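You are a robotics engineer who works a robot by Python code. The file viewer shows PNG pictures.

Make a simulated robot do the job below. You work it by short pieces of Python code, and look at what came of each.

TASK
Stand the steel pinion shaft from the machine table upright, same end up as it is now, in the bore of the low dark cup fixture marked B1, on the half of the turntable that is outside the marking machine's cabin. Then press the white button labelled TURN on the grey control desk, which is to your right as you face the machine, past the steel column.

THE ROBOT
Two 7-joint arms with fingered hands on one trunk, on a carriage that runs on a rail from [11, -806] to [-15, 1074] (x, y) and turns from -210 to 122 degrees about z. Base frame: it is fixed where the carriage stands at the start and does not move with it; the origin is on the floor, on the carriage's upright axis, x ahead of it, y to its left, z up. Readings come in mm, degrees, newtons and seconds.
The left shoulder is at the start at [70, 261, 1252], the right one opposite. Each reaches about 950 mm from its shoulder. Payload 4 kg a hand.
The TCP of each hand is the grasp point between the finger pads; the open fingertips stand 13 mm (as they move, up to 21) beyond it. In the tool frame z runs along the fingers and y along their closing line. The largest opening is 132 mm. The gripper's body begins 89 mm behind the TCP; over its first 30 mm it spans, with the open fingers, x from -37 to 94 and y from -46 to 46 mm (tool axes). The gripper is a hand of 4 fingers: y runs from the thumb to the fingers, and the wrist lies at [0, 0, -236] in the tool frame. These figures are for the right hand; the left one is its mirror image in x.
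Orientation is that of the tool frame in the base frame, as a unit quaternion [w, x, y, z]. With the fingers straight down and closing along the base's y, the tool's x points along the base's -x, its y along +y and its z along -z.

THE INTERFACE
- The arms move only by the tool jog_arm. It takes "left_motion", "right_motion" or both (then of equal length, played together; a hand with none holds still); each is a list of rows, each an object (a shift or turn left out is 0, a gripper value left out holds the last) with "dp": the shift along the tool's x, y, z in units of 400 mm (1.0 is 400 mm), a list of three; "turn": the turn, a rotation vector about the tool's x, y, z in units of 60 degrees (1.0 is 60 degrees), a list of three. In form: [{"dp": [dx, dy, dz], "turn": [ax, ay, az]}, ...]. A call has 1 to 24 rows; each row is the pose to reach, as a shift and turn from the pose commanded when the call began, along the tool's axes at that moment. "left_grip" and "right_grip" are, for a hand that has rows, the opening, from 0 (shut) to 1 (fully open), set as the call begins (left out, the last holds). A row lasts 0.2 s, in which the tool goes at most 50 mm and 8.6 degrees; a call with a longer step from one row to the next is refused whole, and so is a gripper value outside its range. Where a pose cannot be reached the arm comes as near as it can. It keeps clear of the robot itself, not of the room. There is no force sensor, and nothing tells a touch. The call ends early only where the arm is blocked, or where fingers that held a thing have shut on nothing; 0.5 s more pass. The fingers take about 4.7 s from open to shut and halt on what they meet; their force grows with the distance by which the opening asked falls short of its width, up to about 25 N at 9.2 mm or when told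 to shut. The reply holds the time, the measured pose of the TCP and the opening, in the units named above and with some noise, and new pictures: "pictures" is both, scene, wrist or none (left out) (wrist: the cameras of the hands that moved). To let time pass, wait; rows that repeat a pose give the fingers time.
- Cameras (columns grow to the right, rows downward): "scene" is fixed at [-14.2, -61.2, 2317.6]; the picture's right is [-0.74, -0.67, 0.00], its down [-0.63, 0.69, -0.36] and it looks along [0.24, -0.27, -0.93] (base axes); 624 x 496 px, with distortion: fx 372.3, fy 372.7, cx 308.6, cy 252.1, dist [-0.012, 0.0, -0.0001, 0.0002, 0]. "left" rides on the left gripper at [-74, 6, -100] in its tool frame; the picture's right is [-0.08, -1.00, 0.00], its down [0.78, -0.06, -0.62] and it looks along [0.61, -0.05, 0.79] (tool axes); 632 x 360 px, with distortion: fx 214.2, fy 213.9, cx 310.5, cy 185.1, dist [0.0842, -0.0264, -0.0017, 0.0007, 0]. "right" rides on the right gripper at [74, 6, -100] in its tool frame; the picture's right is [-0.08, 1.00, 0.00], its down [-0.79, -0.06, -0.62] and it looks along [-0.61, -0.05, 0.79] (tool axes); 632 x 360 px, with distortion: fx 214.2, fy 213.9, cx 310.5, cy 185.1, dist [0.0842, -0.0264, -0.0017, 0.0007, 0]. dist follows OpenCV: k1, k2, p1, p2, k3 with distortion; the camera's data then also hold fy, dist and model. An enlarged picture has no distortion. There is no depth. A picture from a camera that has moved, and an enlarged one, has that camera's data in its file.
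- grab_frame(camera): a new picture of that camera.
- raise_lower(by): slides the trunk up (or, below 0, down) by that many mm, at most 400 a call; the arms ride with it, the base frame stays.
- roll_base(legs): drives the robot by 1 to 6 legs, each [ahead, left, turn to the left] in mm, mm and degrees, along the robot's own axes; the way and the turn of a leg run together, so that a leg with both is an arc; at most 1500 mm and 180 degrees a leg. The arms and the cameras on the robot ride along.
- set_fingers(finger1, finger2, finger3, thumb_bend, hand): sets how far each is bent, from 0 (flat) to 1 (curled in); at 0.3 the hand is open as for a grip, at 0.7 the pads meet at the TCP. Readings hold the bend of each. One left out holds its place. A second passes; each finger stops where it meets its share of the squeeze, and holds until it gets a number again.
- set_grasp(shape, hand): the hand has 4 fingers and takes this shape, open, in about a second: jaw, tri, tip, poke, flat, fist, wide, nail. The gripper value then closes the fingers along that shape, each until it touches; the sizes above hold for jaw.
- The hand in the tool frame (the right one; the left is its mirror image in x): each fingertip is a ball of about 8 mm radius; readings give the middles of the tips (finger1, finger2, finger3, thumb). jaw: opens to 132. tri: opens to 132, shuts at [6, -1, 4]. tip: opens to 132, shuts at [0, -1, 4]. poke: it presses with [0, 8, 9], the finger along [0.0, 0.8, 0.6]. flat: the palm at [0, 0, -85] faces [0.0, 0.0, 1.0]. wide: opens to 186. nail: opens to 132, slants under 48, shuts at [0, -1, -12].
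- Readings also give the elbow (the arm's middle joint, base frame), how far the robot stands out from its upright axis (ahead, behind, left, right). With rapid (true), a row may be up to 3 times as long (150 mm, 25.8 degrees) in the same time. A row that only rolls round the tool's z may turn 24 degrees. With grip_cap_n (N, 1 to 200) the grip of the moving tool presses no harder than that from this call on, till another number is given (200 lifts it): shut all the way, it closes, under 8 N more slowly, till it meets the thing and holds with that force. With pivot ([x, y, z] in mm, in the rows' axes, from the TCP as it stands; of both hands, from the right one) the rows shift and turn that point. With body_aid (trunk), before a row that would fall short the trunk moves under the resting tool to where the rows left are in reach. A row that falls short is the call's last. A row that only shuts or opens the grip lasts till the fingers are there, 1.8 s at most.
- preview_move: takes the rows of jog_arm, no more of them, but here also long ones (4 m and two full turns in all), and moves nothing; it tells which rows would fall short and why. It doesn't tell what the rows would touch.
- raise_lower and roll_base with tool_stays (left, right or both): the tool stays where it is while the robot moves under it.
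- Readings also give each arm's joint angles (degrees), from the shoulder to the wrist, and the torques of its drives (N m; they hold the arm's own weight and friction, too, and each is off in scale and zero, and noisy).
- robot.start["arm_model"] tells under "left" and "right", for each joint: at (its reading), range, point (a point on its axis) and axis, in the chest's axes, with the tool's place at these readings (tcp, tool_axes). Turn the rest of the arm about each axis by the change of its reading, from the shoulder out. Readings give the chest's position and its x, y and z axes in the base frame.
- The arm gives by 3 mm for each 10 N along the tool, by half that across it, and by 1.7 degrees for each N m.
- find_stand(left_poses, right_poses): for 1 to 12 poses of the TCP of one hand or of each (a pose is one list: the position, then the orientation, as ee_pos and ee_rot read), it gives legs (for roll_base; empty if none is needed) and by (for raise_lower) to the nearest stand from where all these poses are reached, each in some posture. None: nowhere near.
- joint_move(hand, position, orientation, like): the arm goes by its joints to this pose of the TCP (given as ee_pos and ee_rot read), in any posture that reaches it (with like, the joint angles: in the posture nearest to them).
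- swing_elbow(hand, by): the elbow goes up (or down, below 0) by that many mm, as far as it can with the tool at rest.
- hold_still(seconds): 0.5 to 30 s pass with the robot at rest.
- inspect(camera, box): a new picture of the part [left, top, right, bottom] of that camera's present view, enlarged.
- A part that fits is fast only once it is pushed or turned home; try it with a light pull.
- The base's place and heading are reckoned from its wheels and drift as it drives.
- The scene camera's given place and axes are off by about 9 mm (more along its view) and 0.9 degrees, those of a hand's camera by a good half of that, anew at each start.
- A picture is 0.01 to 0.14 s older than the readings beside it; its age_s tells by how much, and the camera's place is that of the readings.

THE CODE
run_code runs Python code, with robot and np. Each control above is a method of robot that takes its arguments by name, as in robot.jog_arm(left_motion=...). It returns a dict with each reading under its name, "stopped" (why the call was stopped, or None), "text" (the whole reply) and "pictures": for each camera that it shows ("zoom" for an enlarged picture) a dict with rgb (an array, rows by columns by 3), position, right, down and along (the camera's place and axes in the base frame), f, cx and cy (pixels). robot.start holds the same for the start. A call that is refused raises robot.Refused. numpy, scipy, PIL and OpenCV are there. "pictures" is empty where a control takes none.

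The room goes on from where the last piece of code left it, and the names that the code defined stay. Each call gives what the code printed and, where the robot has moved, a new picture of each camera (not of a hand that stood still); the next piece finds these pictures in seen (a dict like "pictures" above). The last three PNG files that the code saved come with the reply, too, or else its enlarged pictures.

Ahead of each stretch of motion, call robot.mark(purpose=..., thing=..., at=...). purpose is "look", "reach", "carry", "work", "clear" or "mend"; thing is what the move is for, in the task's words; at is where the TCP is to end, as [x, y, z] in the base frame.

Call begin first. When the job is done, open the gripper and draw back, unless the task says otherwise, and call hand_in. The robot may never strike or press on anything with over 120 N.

Request:
begin()

```text
The code runs in /workdir/runs/start0.
time: 0.0
left_ee_pos: [613.1, 285.8, 1197.1]
left_ee_rot: [0.0, 0.0, 1.0, 0.001]
left_width: 132.0
left_shape: jaw
left_bend: [0.3, 0.3, 0.3, 0.3]
left_fingertips: [[-22.9, 74.2, 5.0], [0.4, 73.9, 4.5], [22.9, 74.4, 5.0], [-0.3, -76.0, 3.5]]
left_joint angles: [99.4, 39.7, -75.3, 70.7, -89.9, 111.9, -58.0]
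left_joint torques: [21.54, -2.94, 7.1, -1.61, 0.63, -0.03, -0.07]
left_elbow: [368.2, 475.5, 1309.3]
right_ee_pos: [517.6, -192.3, 1234.4]
right_ee_rot: [0.001, 0.001, 1.0, 0.001]
right_width: 131.9
right_shape: jaw
right_bend: [0.3, 0.3, 0.3, 0.3]
right_fingertips: [[23.1, 74.4, 5.1], [-0.1, 73.5, 5.5], [-23.2, 74.0, 4.7], [-0.6, -75.3, 3.6]]
right_joint angles: [106.1, 37.3, -78.6, 88.7, -76.9, 111.0, 145.2]
right_joint torques: [20.57, -1.6, 8.47, -1.74, 0.79, -0.03, 0.09]
right_elbow: [368.2, -463.3, 1345.4]
trunk travel left (down, up): [-730.0, 210.0]
robot x, y, heading: [-2.7, -0.7, 0.0]
stands out: [713.0, 219.0, 1285.0, 1018.0]
chest position: [0.2, -0.3, 1252.0]
chest axes: [[1.0, 0.0, 0.0], [0.0, 1.0, 0.0], [0.0, 0.0, 1.0]]
at 0 s; pictures: scene, right, left
```

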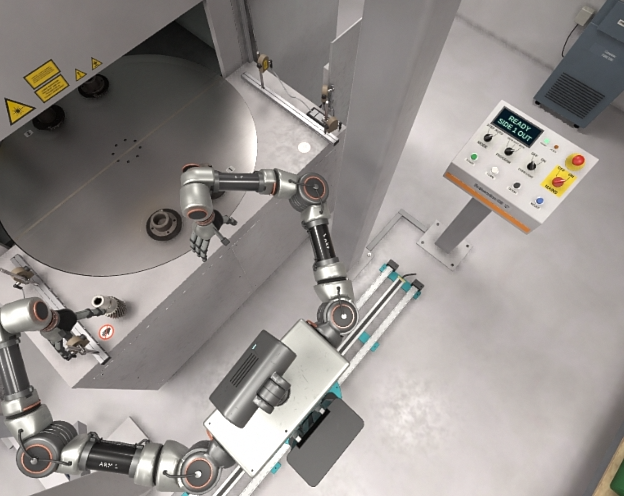

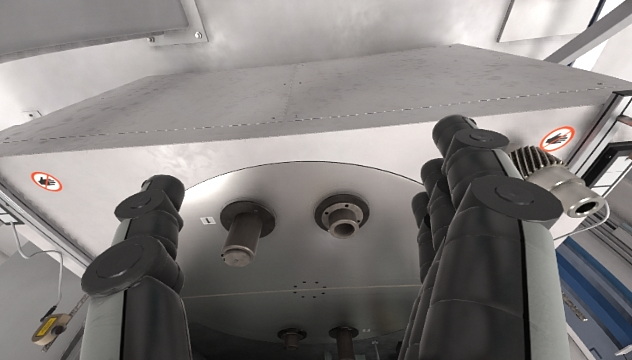

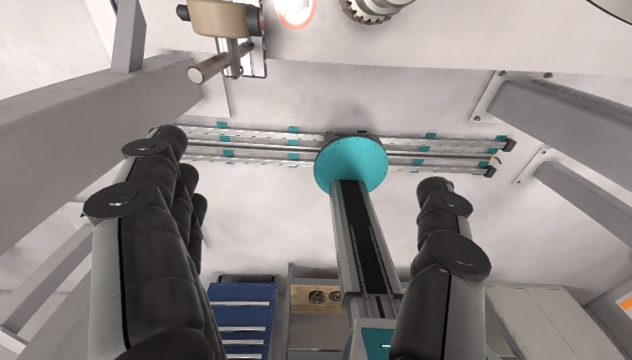

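```python
import json
from PIL import Image
print(robot.start.keys())
print(robot.start['text'])
print(json.dumps(robot.start['arm_model'],default=lambda x:np.array(x).tolist()))
for k,p in robot.start['pictures'].items():
    print(k,{a:b for a,b in p.items() if a!='rgb'})
Z={}
def zoom(cam,box,name):
    r=robot.inspect(camera=cam,box=box)
    p=r['pictures']['zoom']
    Z[name]=p
    Image.fromarray(p['rgb']).save(name+'.png')
    print(name,p['rgb'].shape,{a:b for a,b in p.items() if a!='rgb'})
    return p
zoom('scene',[60,270,160,350],'s_shaft')
zoom('scene',[125,185,225,265],'s_cup')
zoom('right',[190,170,400,290],'r_cups')
```

```text
dict_keys(['stopped', 'text', 'time', 'left_ee_pos', 'left_ee_rot', 'left_width', 'left_shape', 'left_bend', 'left_fingertips', 'left_joint angles', 'left_joint torques', 'left_elbow', 'right_ee_pos', 'right_ee_rot', 'right_width', 'right_shape', 'right_bend', 'right_fingertips', 'right_joint angles', 'right_joint torques', 'right_elbow', 'trunk travel left (down, up)', 'robot x, y, heading', 'stands out', 'chest position', 'chest axes', 'pictures', 'arm_model'])
time: 0.0
left_ee_pos: [613.1, 285.8, 1197.1]
left_ee_rot: [0.0, 0.0, 1.0, 0.001]
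left_width: 132.0
left_shape: jaw
left_bend: [0.3, 0.3, 0.3, 0.3]
left_fingertips: [[-22.9, 74.2, 5.0], [0.4, 73.9, 4.5], [22.9, 74.4, 5.0], [-0.3, -76.0, 3.5]]
left_joint angles: [99.4, 39.7, -75.3, 70.7, -89.9, 111.9, -58.0]
left_joint torques: [21.54, -2.94, 7.1, -1.61, 0.63, -0.03, -0.07]
left_elbow: [368.2, 475.5, 1309.3]
right_ee_pos: [517.6, -192.3, 1234.4]
right_ee_rot: [0.001, 0.001, 1.0, 0.001]
right_width: 131.9
right_shape: jaw
right_bend: [0.3, 0.3, 0.3, 0.3]
right_fingertips: [[23.1, 74.4, 5.1], [-0.1, 73.5, 5.5], [-23.2, 74.0, 4.7], [-0.6, -75.3, 3.6]]
right_joint angles: [106.1, 37.3, -78.6, 88.7, -76.9, 111.0, 145.2]
right_joint torques: [20.57, -1.6, 8.47, -1.74, 0.79, -0.03, 0.09]
right_elbow: [368.2, -463.3, 1345.4]
trunk travel left (down, up): [-730.0, 210.0]
robot x, y, heading: [-2.7, -0.7, 0.0]
stands out: [713.0, 219.0, 1285.0, 1018.0]
chest position: [0.2, -0.3, 1252.0]
chest axes: [[1.0, 0.0, 0.0], [0.0, 1.0, 0.0], [0.0, 0.0, 1.0]]
{"left": {"at": [99.36, 39.72, -75.3, 70.72, -89.85, 111.86, -58.0], "range": [[-66.0, 170.0], [-23.0, 147.0], [-147.0, 147.0], [2.0, 144.0], [-164.0, 164.0], [-115.0, 115.0], [-172.0, 172.0]], "point": [[70.0, 187.9, 0.0], [70.0, 261.0, 0.0], [154.8, 332.4, 14.0], [370.6, 475.8, 57.6], [470.4, 450.4, 97.0], [613.0, 285.1, 180.7], [613.0, 285.1, 125.7]], "axis": [[0.0, -1.0, 0.0], [-0.1626, 0.0, 0.9867], [-0.759, -0.639, -0.1251], [0.3172, -0.1951, -0.9281], [-0.7873, 0.4914, -0.3724], [0.5295, 0.8483, -0.0002], [0.0001, 0.0002, 1.0]], "slides": [false, false, false, false, false, false, false], "tcp": [613.0, 285.0, -55.6], "tool_axes": [[-1.0, -0.0005, 0.0001], [-0.0005, 1.0, -0.0002], [-0.0001, -0.0002, -1.0]]}, "right": {"at": [106.07, 37.28, -78.57, 88.67, -76.89, 110.99, 145.24], "range": [[-66.0, 170.0], [-23.0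, 147.0], [-147.0, 147.0], [2.0, 144.0], [-164.0, 164.0], [-115.0, 115.0], [-172.0, 172.0]], "point": [[70.0, -188.0, 0.0], [70.0, -261.1, 0.0], [155.5, -328.8, 24.6], [371.0, -462.3, 93.1], [451.0, -400.9, 137.8], [517.7, -191.9, 218.6], [517.8, -191.8, 163.6]], "axis": [[0.0, -1.0, 0.0], [0.2767, 0.0, -0.9609], [0.7646, -0.6057, 0.2202], [-0.3866, -0.1577, 0.9087], [0.5334, 0.7656, 0.3597], [-0.8205, 0.5717, -0.0002], [0.0011, 0.0012, -1.0]], "slides": [false, false, false, false, false, false, false], "tcp": [518.0, -191.6, -17.7], "tool_axes": [[-1.0, 0.002, -0.0011], [0.002, 1.0, 0.0012], [0.0011, 0.0012, -1.0]]}}
scene {'position': array([ -14.2,  -61.2, 2317.6]), 'right': array([-0.7385, -0.6743,  0.    ]), 'down': array([-0.6292,  0.6891, -0.3596]), 'along': array([ 0.2425, -0.2656, -0.9331]), 'f': 372.3, 'cx': 308.6, 'cy': 252.1, 'fy': 372.7, 'dist': array([-0.012 ,  0.    , -0.0001,  0.0002,  0.    ]), 'model': 'radial', 'age_s': 0.032}
right {'position': array([ 443.5, -186.1, 1336.9]), 'right': array([0.0781, 0.9969, 0.0011]), 'down': array([ 0.7842, -0.0621,  0.6173]), 'along': array([ 0.6156, -0.0474, -0.7866]), 'f': 214.2, 'cx': 310.5, 'cy': 185.1, 'fy': 213.9, 'dist': array([ 0.0842, -0.0264, -0.0017,  0.0007,  0.    ]), 'model': 'radial', 'age_s': 0.042}
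left {'position': array([ 686.2,  291.1, 1297.1]), 'right': array([ 0.076 , -0.9971,  0.0011]), 'down': array([-0.785 , -0.0592,  0.6167]), 'along': array([-0.6148, -0.0477, -0.7872]), 'f': 214.2, 'cx': 310.5, 'cy': 185.1, 'fy': 213.9, 'dist': array([ 0.0842, -0.0264, -0.0017,  0.0007,  0.    ]), 'model': 'radial', 'age_s': 0.044}
s_shaft (497, 624, 3) {'position': array([ -14.2,  -61.2, 2317.6]), 'right': array([-0.7385, -0.6743,  0.    ]), 'down': array([-0.6292,  0.6891, -0.3596]), 'along': array([ 0.2425, -0.2656, -0.9331]), 'f': 2292.3, 'cx': 1540.7, 'cy': -110.0, 'age_s': 0.032}
s_cup (497, 624, 3) {'position': array([ -14.2,  -61.2, 2317.6]), 'right': array([-0.7385, -0.6743,  0.    ]), 'down': array([-0.6292,  0.6891, -0.3596]), 'along': array([ 0.2425, -0.2656, -0.9331]), 'f': 2304.4, 'cx': 1141.2, 'cy': 416.2, 'age_s': 0.032}
r_cups (357, 632, 3) {'position': array([ 443.5, -186.1, 1336.9]), 'right': array([0.0781, 0.9969, 0.0011]), 'down': array([ 0.7842, -0.0621,  0.6173]), 'along': array([ 0.6156, -0.0474, -0.7866]), 'f': 646.0, 'cx': 360.7, 'cy': 45.5, 'age_s': 0.042}
at 0 s; pictures: s_shaft.png, s_cup.png, r_cups.png
```

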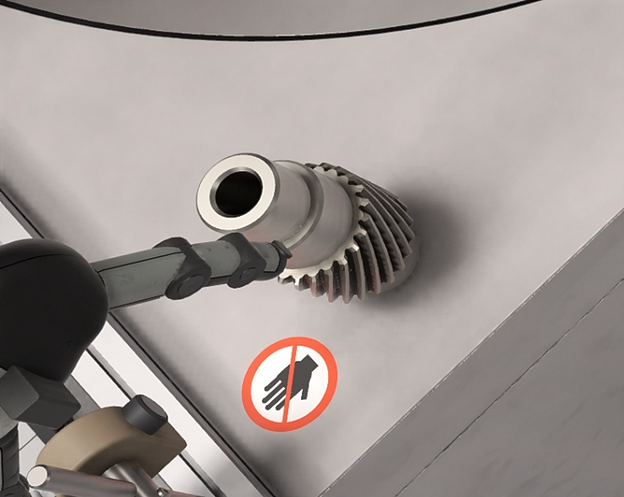

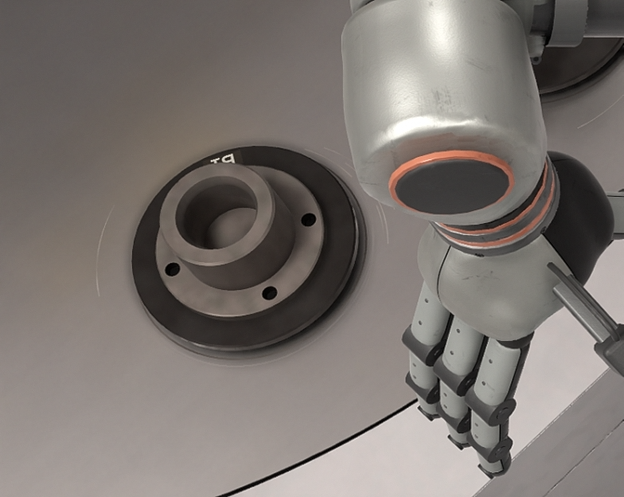

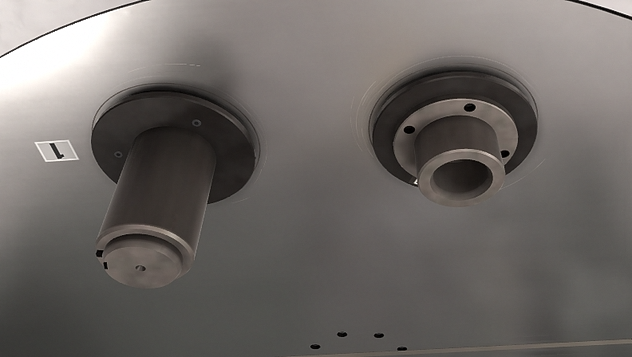

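```python
zoom('right',[490,120,632,230],'r_shaft')
zoom('left',[260,0,440,100],'l_shaft')
zoom('scene',[440,90,610,240],'s_desk')
```

```text
r_shaft (357, 632, 3) {'position': array([ 443.5, -186.1, 1336.9]), 'right': array([0.0781, 0.9969, 0.0011]), 'down': array([ 0.7842, -0.0621,  0.6173]), 'along': array([ 0.6156, -0.0474, -0.7866]), 'f': 728.6, 'cx': -444.7, 'cy': 210.3, 'age_s': 0.042}
l_shaft (357, 632, 3) {'position': array([ 686.2,  291.1, 1297.1]), 'right': array([ 0.076 , -0.9971,  0.0011]), 'down': array([-0.785 , -0.0592,  0.6167]), 'along': array([-0.6148, -0.0477, -0.7872]), 'f': 775.9, 'cx': 179.7, 'cy': 646.7, 'age_s': 0.044}
s_desk (497, 624, 3) {'position': array([ -14.2,  -61.2, 2317.6]), 'right': array([-0.7385, -0.6743,  0.    ]), 'down': array([-0.6292,  0.6891, -0.3596]), 'along': array([ 0.2425, -0.2656, -0.9331]), 'f': 1220.9, 'cx': -402.9, 'cy': 536.1, 'age_s': 0.032}
at 0 s; pictures: r_shaft.png, l_shaft.png, s_desk.png
```

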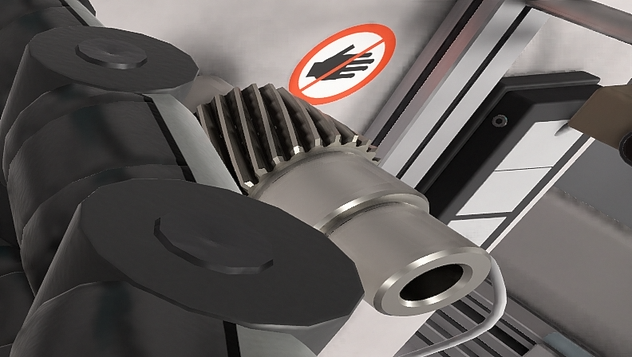

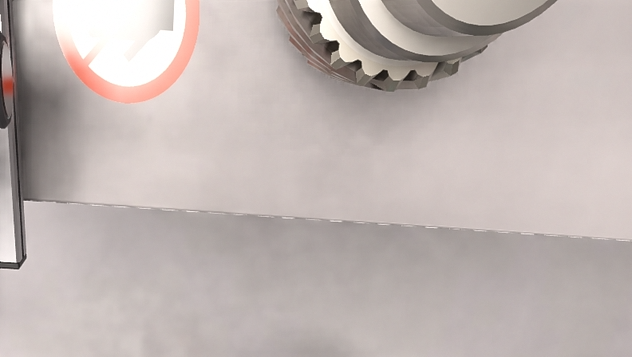

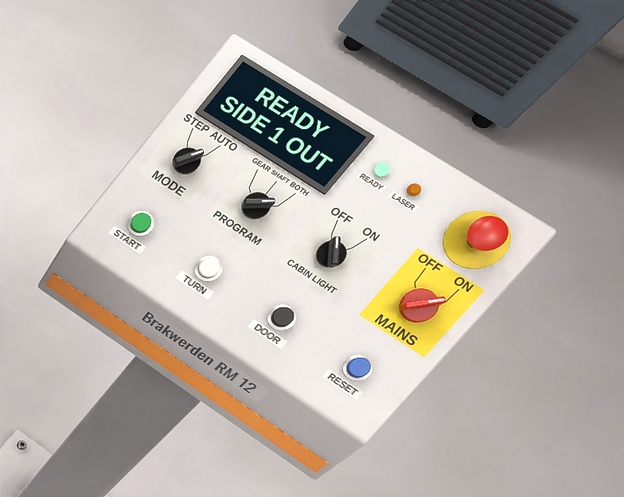

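```python
zoom('scene',[0,0,312,248],'s_a')
zoom('scene',[0,200,312,448],'s_b')
zoom('scene',[220,0,532,300],'s_c')
```

```text
s_a (497, 624, 3) {'position': array([ -14.2,  -61.2, 2317.6]), 'right': array([-0.7385, -0.6743,  0.    ]), 'down': array([-0.6292,  0.6891, -0.3596]), 'along': array([ 0.2425, -0.2656, -0.9331]), 'f': 734.0, 'cx': 617.3, 'cy': 504.0, 'age_s': 0.032}
s_b (497, 624, 3) {'position': array([ -14.2,  -61.2, 2317.6]), 'right': array([-0.7385, -0.6743,  0.    ]), 'down': array([-0.6292,  0.6891, -0.3596]), 'along': array([ 0.2425, -0.2656, -0.9331]), 'f': 735.5, 'cx': 617.2, 'cy': 104.3, 'age_s': 0.032}
s_c (497, 624, 3) {'position': array([ -14.2,  -61.2, 2317.6]), 'right': array([-0.7385, -0.6743,  0.    ]), 'down': array([-0.6292,  0.6891, -0.3596]), 'along': array([ 0.2425, -0.2656, -0.9331]), 'f': 611.7, 'cx': 199.9, 'cy': 417.6, 'age_s': 0.032}
at 0 s; pictures: s_a.png, s_b.png, s_c.png
```

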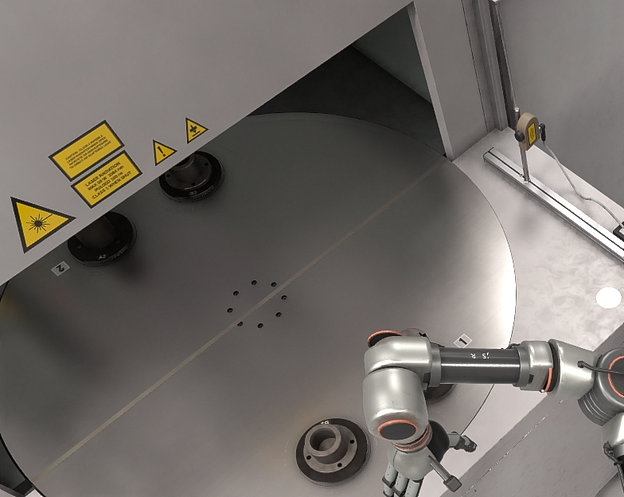

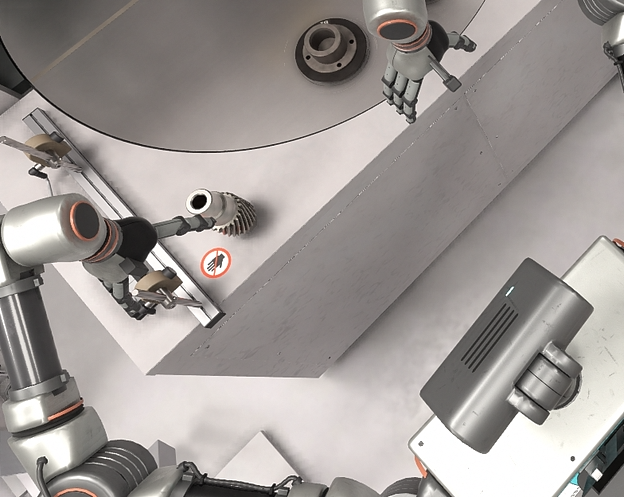

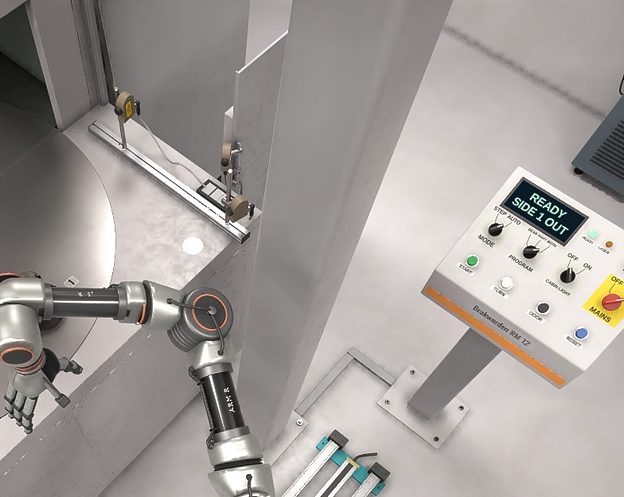

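```python
import cv2
from scipy.spatial.transform import Rotation as Rot
np.set_printoptions(precision=2,suppress=True,linewidth=160)
def camR(p): 
    M=np.array([p['right'],p['down'],p['along']],float).T
    U,_,Vt=np.linalg.svd(M); return U@Vt
def ray(p,u,v):
    K=np.array([[p['f'],0,p['cx']],[0,p.get('fy',p['f']),p['cy']],[0,0,1.]])
    d=np.array(p.get('dist',np.zeros(5)),float)
    x=cv2.undistortPointsIter(np.array([[[u,v]]],float),K,d,None,None,(3,100,1e-9))[0,0]
    r=camR(p)@np.array([x[0],x[1],1.]); return np.array(p['position'],float),r/np.linalg.norm(r)
def proj(p,X):
    X=np.atleast_2d(np.array(X,float))
    K=np.array([[p['f'],0,p['cx']],[0,p.get('fy',p['f']),p['cy']],[0,0,1.]])
    d=np.array(p.get('dist',np.zeros(5)),float)
    Xc=(X-p['position'])@camR(p)
    return cv2.projectPoints(Xc,np.zeros(3),np.zeros(3),K,d)[0][:,0]
def tri(*obs):
    A=np.zeros((3,3));b=np.zeros(3);rs=[ray(*o) for o in obs]
    for o,d in rs:
        M=np.eye(3)-np.outer(d,d);A+=M;b+=M@o
    X=np.linalg.solve(A,b)
    return X,[round(float(np.linalg.norm(np.cross(X-o,d))),1) for o,d in rs]
def onz(p,u,v,z):
    o,d=ray(p,u,v); return o+d*(z-o[2])/d[2]
S0=robot.start['pictures']
print('shaft top',tri((Z['s_shaft'],238,192),(Z['r_shaft'],434,282)))
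print('cup top',tri((Z['s_cup'],217,213),(Z['r_cups'],461,178)))
print('sticker s-r',tri((Z['s_shaft'],290,384),(Z['r_shaft'],343,64)))
print('sticker s-l',tri((Z['s_shaft'],290,384),(Z['l_shaft'],126,15)))
print('sticker r-l',tri((Z['r_shaft'],343,64),(Z['l_shaft'],126,15)))
for a,b in [((308,219),(409,129)),((269,293),(470,107)),((172,269),(505,153))]:
    print('hole',tri((Z['s_cup'],*a),(Z['r_cups'],*b)))
print('tt centre',tri((Z['s_a'],257,303),(S0['right'],309,289)))
print('sticker2',tri((Z['s_a'],608,298),(S0['right'],46,181)))
```

```text
shaft top (array([ 707.91,  198.97, 1094.18]), [0.6, 0.6])
cup top (array([ 856.82, -139.96,  993.14]), [3.7, 3.7])
sticker s-r (array([687.73, 283.97, 926.87]), [0.3, 0.3])
sticker s-l (array([696.38, 301.47, 900.94]), [11.8, 11.8])
sticker r-l (array([696.17, 309.91, 906.37]), [4.8, 4.8])
hole (array([ 833.06, -179.3 ,  957.9 ]), [3.8, 3.8])
hole (array([ 807.91, -128.85,  962.26]), [2.8, 2.8])
hole (array([869.77, -97.18, 957.82]), [3.5, 3.5])
tt centre (array([1288.66, -262.87,  918.09]), [5.0, 5.0])
sticker2 (array([ 710.52, -820.08,  916.05]), [2.8, 2.8])
at 0 s; pictures: none, as the robot has not moved
```

```python
from PIL import ImageDraw
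def Rq(q): return Rot.from_quat([q[1],q[2],q[3],q[0]])
def qof(R): 
    q=R.as_quat(); return [q[3],q[0],q[1],q[2]]
def tips(r,h): return np.array(r[h+'_ee_pos'])+Rq(r[h+'_ee_rot']).apply(np.array(r[h+'_fingertips']))
def draw(p,pts,name,scale=1,lines=(),rad=2):
    im=Image.fromarray(p['rgb']).resize((p['rgb'].shape[1]*scale,p['rgb'].shape[0]*scale),Image.LANCZOS);d=ImageDraw.Draw(im)
    if len(pts):
        for u,v in (proj(p,pts)+.5)*scale-.5: d.ellipse([u-rad,v-rad,u+rad,v+rad],outline=(255,0,0))
    for L in lines:
        d.line([tuple(x) for x in (proj(p,L)+.5)*scale-.5],fill=(0,255,0))
    im.save(name+'.png')
st=robot.start
p=zoom('scene',[170,200,250,270],'s_rh'); draw(p,tips(st,'right'),'s_rh',2)
p=zoom('scene',[30,285,130,365],'s_lh'); draw(p,tips(st,'left'),'s_lh',2)
p=zoom('scene',[86,286,136,326],'s_shaft2'); draw(p,[],'s_shaft2',2)
```

```text
s_rh (497, 624, 3) {'position': array([ -14.2,  -61.2, 2317.6]), 'right': array([-0.74, -0.67,  0.  ]), 'down': array([-0.63,  0.69, -0.36]), 'along': array([ 0.24, -0.27, -0.93]), 'f': 2639.4, 'cx': 1012.1, 'cy': 369.6, 'age_s': 0.032}
s_lh (497, 624, 3) {'position': array([ -14.2,  -61.2, 2317.6]), 'right': array([-0.74, -0.67,  0.  ]), 'down': array([-0.63,  0.69, -0.36]), 'along': array([ 0.24, -0.27, -0.93]), 'f': 2283.1, 'cx': 1722.8, 'cy': -201.5, 'age_s': 0.032}
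s_shaft2 (497, 624, 3) {'position': array([ -14.2,  -61.2, 2317.6]), 'right': array([-0.74, -0.67,  0.  ]), 'down': array([-0.63,  0.69, -0.36]), 'along': array([ 0.24, -0.27, -0.93]), 'f': 4584.6, 'cx': 2755.8, 'cy': -418.3, 'age_s': 0.032}
at 0 s; pictures: s_rh.png, s_lh.png, s_shaft2.png
```

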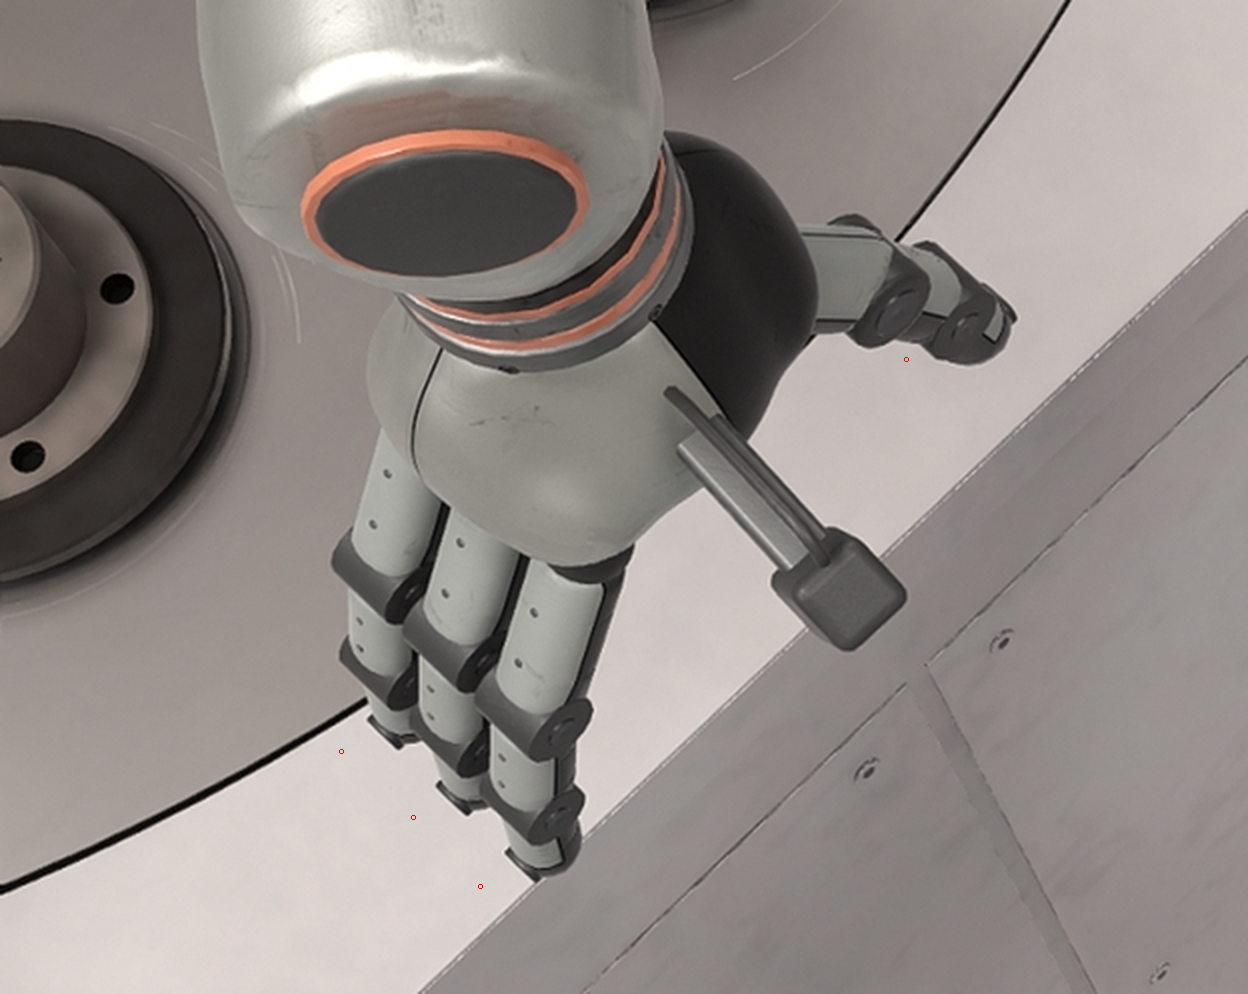

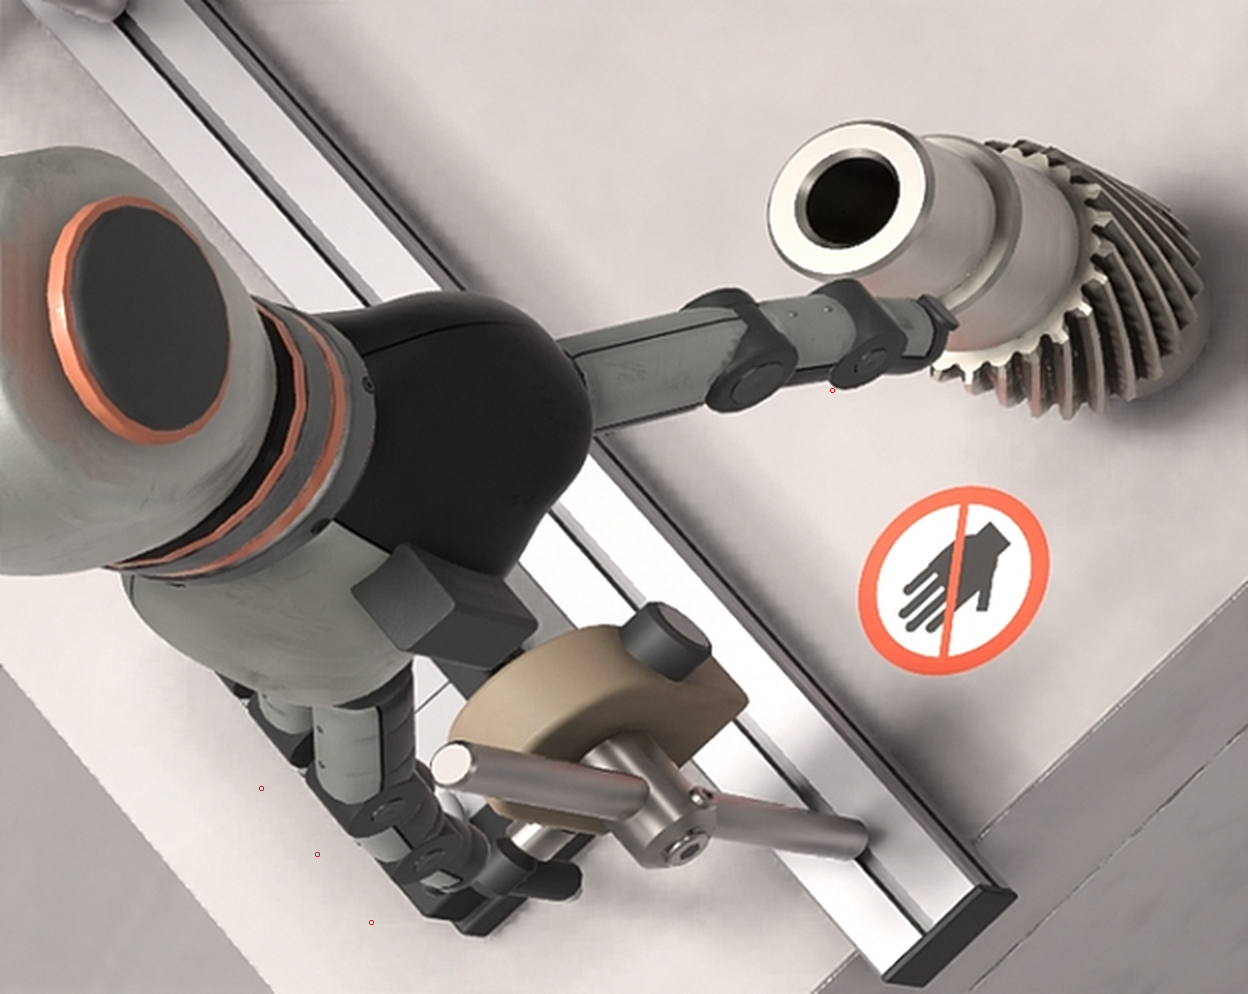

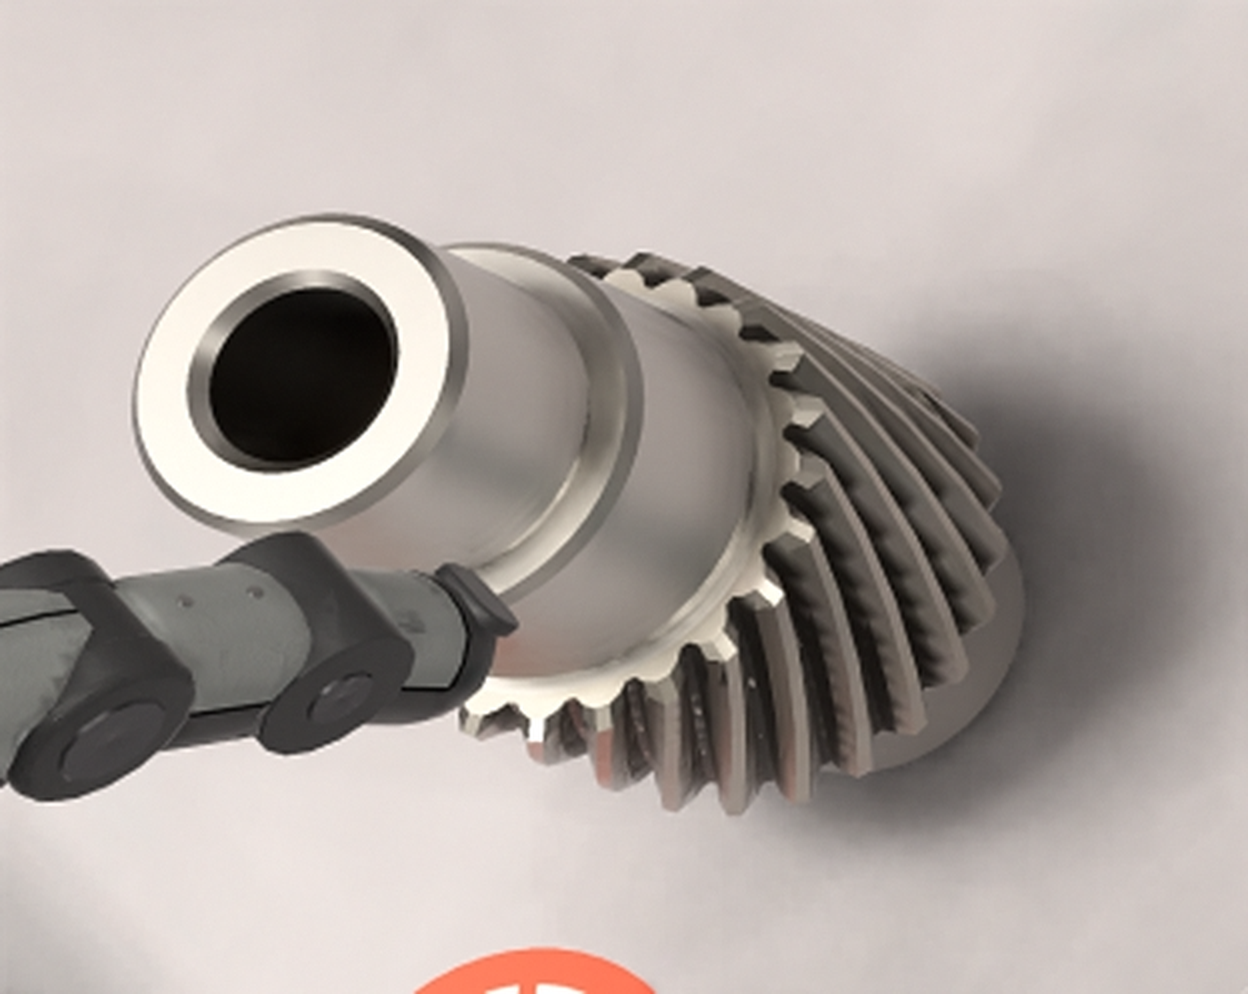

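```python
p=zoom('left',[160,0,340,130],'l_post'); draw(p,[],'l_post',2)
p=zoom('left',[420,50,632,220],'l_col'); draw(p,[],'l_col',2)
p=zoom('scene',[330,190,490,320],'s_col'); draw(p,[],'s_col',2)
```

```text
l_post (357, 632, 3) {'position': array([ 686.2,  291.1, 1297.1]), 'right': array([ 0.08, -1.  ,  0.  ]), 'down': array([-0.79, -0.06,  0.62]), 'along': array([-0.61, -0.05, -0.79]), 'f': 620.5, 'cx': 483.9, 'cy': 511.2, 'age_s': 0.044}
l_col (357, 632, 3) {'position': array([ 686.2,  291.1, 1297.1]), 'right': array([ 0.08, -1.  ,  0.  ]), 'down': array([-0.79, -0.06,  0.62]), 'along': array([-0.61, -0.05, -0.79]), 'f': 467.8, 'cx': -59.3, 'cy': 282.5, 'age_s': 0.044}
s_col (497, 624, 3) {'position': array([ -14.2,  -61.2, 2317.6]), 'right': array([-0.74, -0.67,  0.  ]), 'down': array([-0.63,  0.69, -0.36]), 'along': array([ 0.24, -0.27, -0.93]), 'f': 1419.5, 'cx': -75.8, 'cy': 236.9, 'age_s': 0.032}
at 0 s; pictures: l_post.png, l_col.png, s_col.png
```

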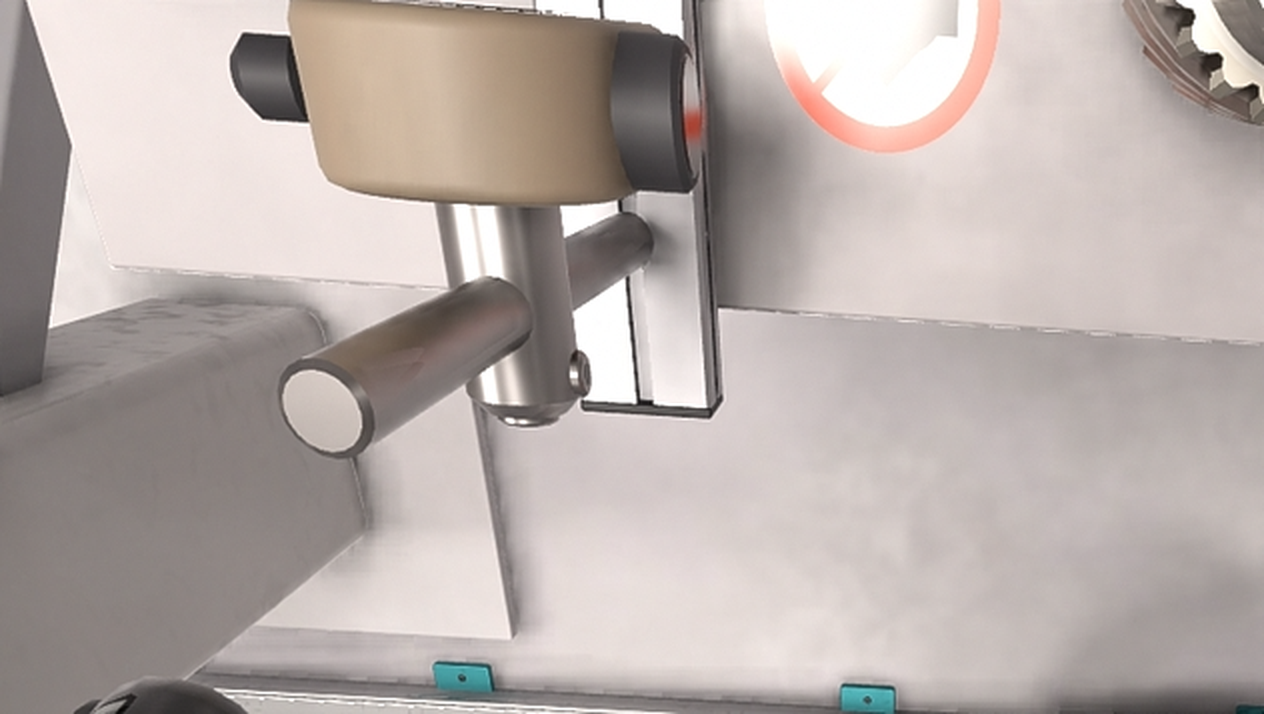

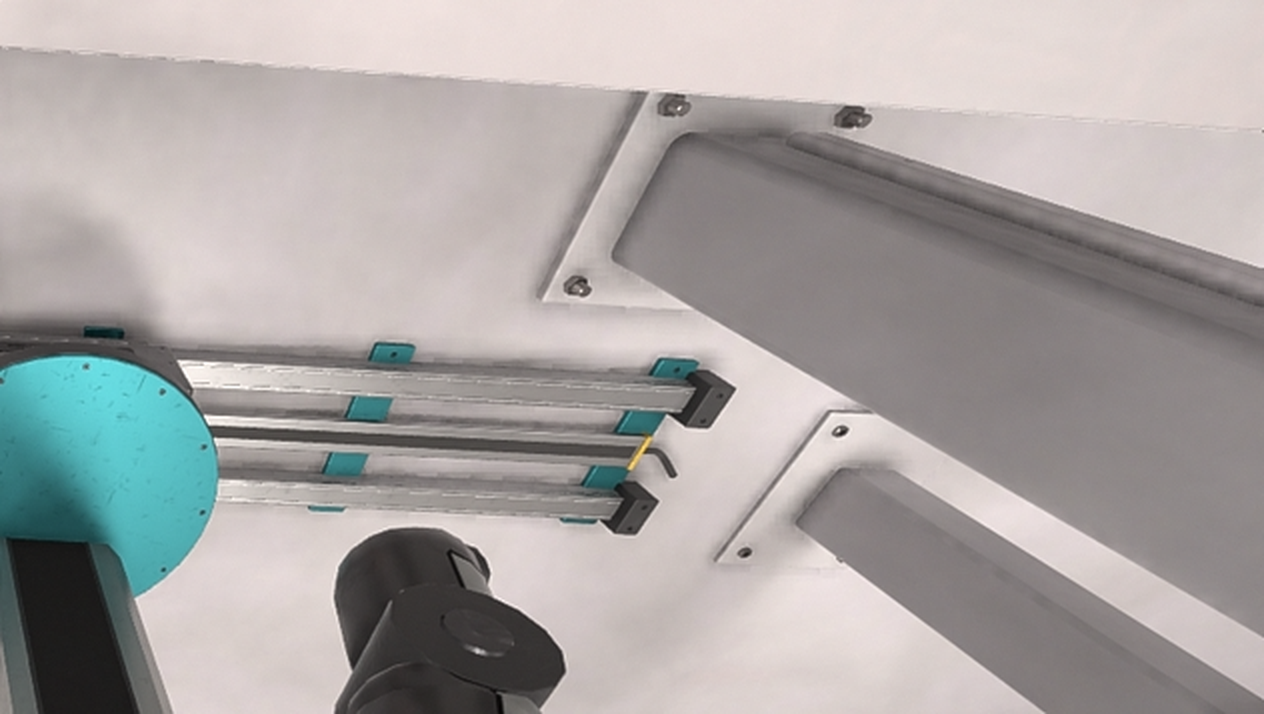

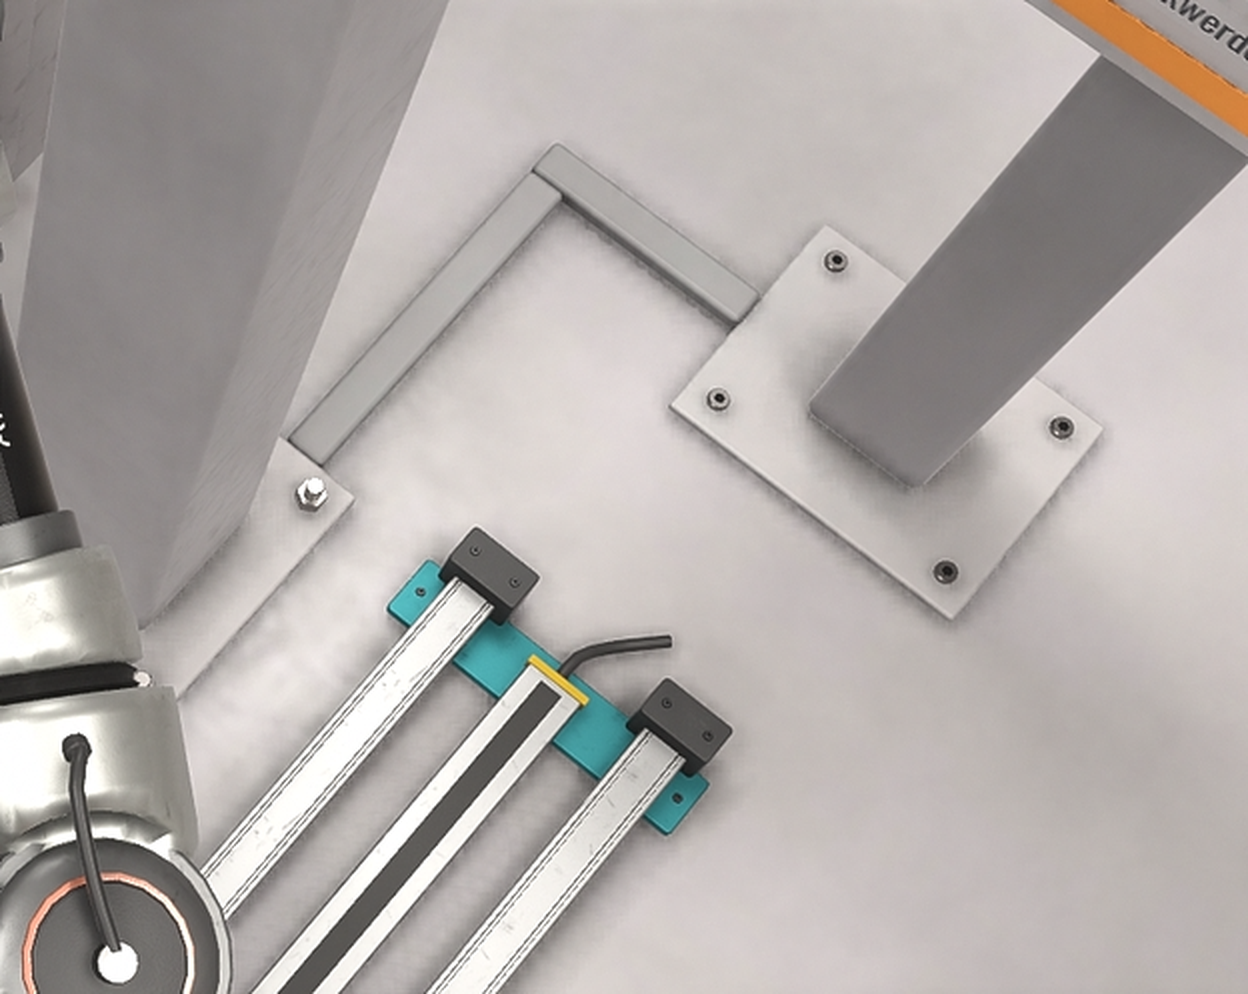

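```python
p=zoom('right',[295,187,395,245],'r_cup2'); draw(p,[],'r_cup2',2)
p=zoom('right',[260,262,360,320],'r_ctr'); draw(p,[],'r_ctr',2)
p=zoom('scene',[80,115,180,195],'s_ctr'); draw(p,[],'s_ctr',2)
```

```text
r_cup2 (357, 632, 3) {'position': array([ 443.5, -186.1, 1336.9]), 'right': array([0.08, 1.  , 0.  ]), 'down': array([ 0.78, -0.06,  0.62]), 'along': array([ 0.62, -0.05, -0.79]), 'f': 1325.1, 'cx': 105.8, 'cy': -12.0, 'age_s': 0.042}
r_ctr (357, 632, 3) {'position': array([ 443.5, -186.1, 1336.9]), 'right': array([0.08, 1.  , 0.  ]), 'down': array([ 0.78, -0.06,  0.62]), 'along': array([ 0.62, -0.05, -0.79]), 'f': 1371.4, 'cx': 319.3, 'cy': -486.9, 'age_s': 0.042}
s_ctr (497, 624, 3) {'position': array([ -14.2,  -61.2, 2317.6]), 'right': array([-0.74, -0.67,  0.  ]), 'down': array([-0.63,  0.69, -0.36]), 'along': array([ 0.24, -0.27, -0.93]), 'f': 2292.7, 'cx': 1417.2, 'cy': 848.6, 'age_s': 0.032}
at 0 s; pictures: r_cup2.png, r_ctr.png, s_ctr.png
```

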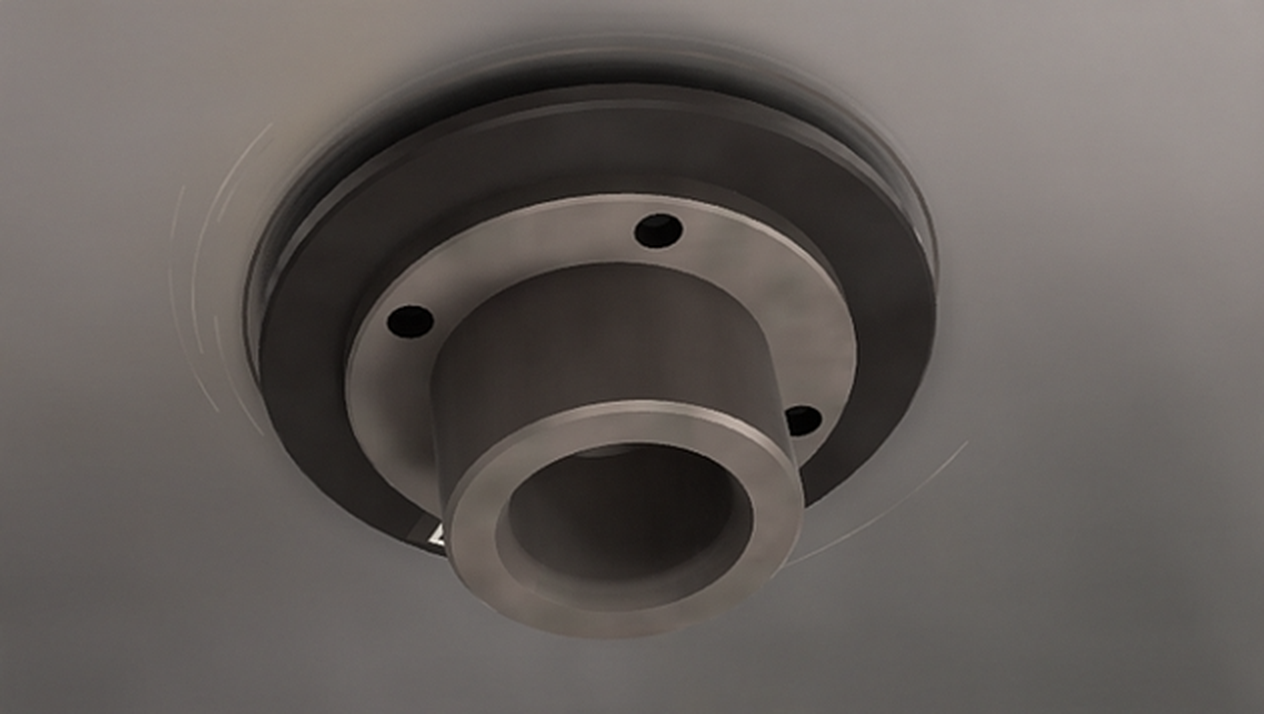

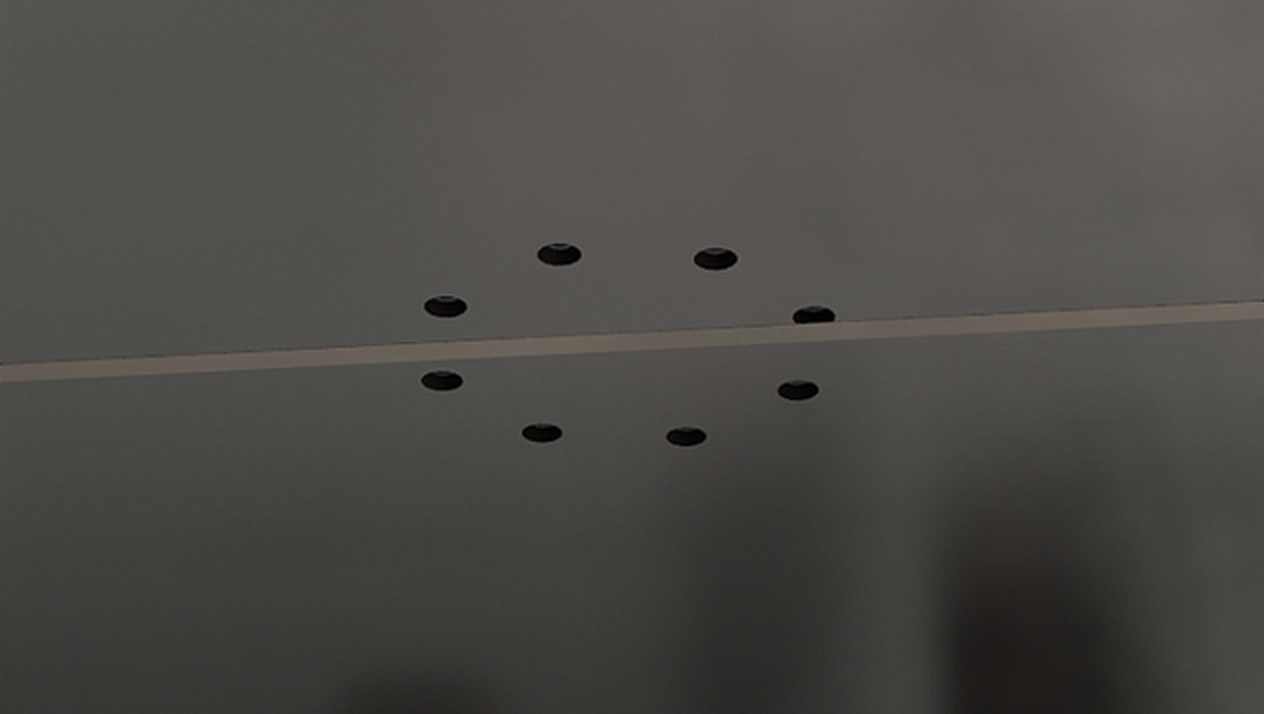

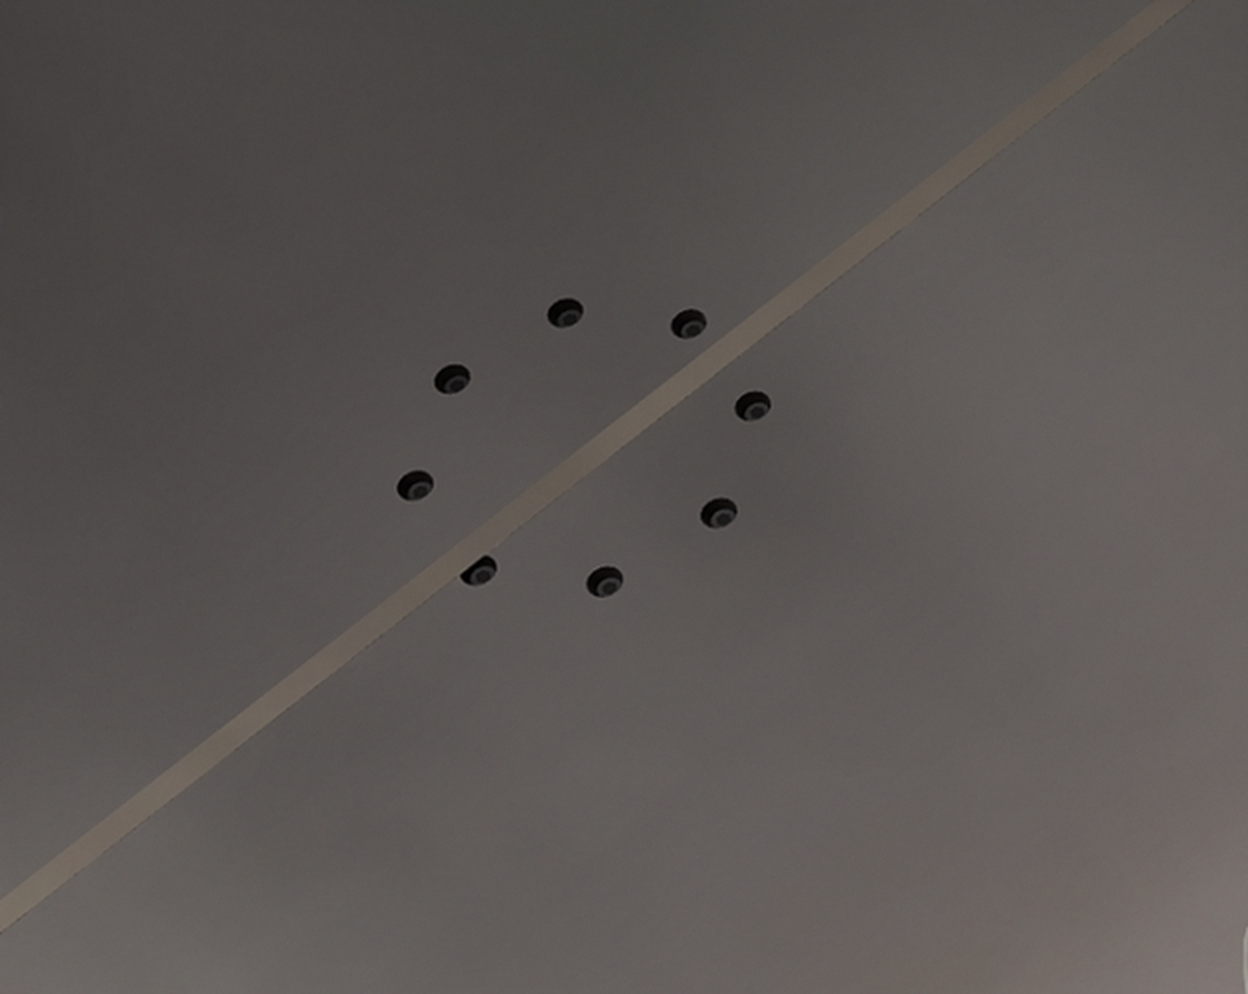

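```python
p=zoom('scene',[270,160,370,240],'s_re'); draw(p,[],'s_re',2)
p=zoom('scene',[0,416,100,496],'s_le'); draw(p,[],'s_le',2)
p=zoom('scene',[150,416,250,496],'s_ls'); draw(p,[],'s_ls',2)
```

```text
s_re (497, 624, 3) {'position': array([ -14.2,  -61.2, 2317.6]), 'right': array([-0.74, -0.67,  0.  ]), 'down': array([-0.63,  0.69, -0.36]), 'along': array([ 0.24, -0.27, -0.93]), 'f': 2311.5, 'cx': 241.0, 'cy': 571.5, 'age_s': 0.032}
s_le (497, 624, 3) {'position': array([ -14.2,  -61.2, 2317.6]), 'right': array([-0.74, -0.67,  0.  ]), 'down': array([-0.63,  0.69, -0.36]), 'along': array([ 0.24, -0.27, -0.93]), 'f': 2244.6, 'cx': 1889.0, 'cy': -993.9, 'age_s': 0.032}
s_ls (497, 624, 3) {'position': array([ -14.2,  -61.2, 2317.6]), 'right': array([-0.74, -0.67,  0.  ]), 'down': array([-0.63,  0.69, -0.36]), 'along': array([ 0.24, -0.27, -0.93]), 'f': 2271.9, 'cx': 979.2, 'cy': -1001.9, 'age_s': 0.032}
at 0 s; pictures: s_re.png, s_le.png, s_ls.png
```

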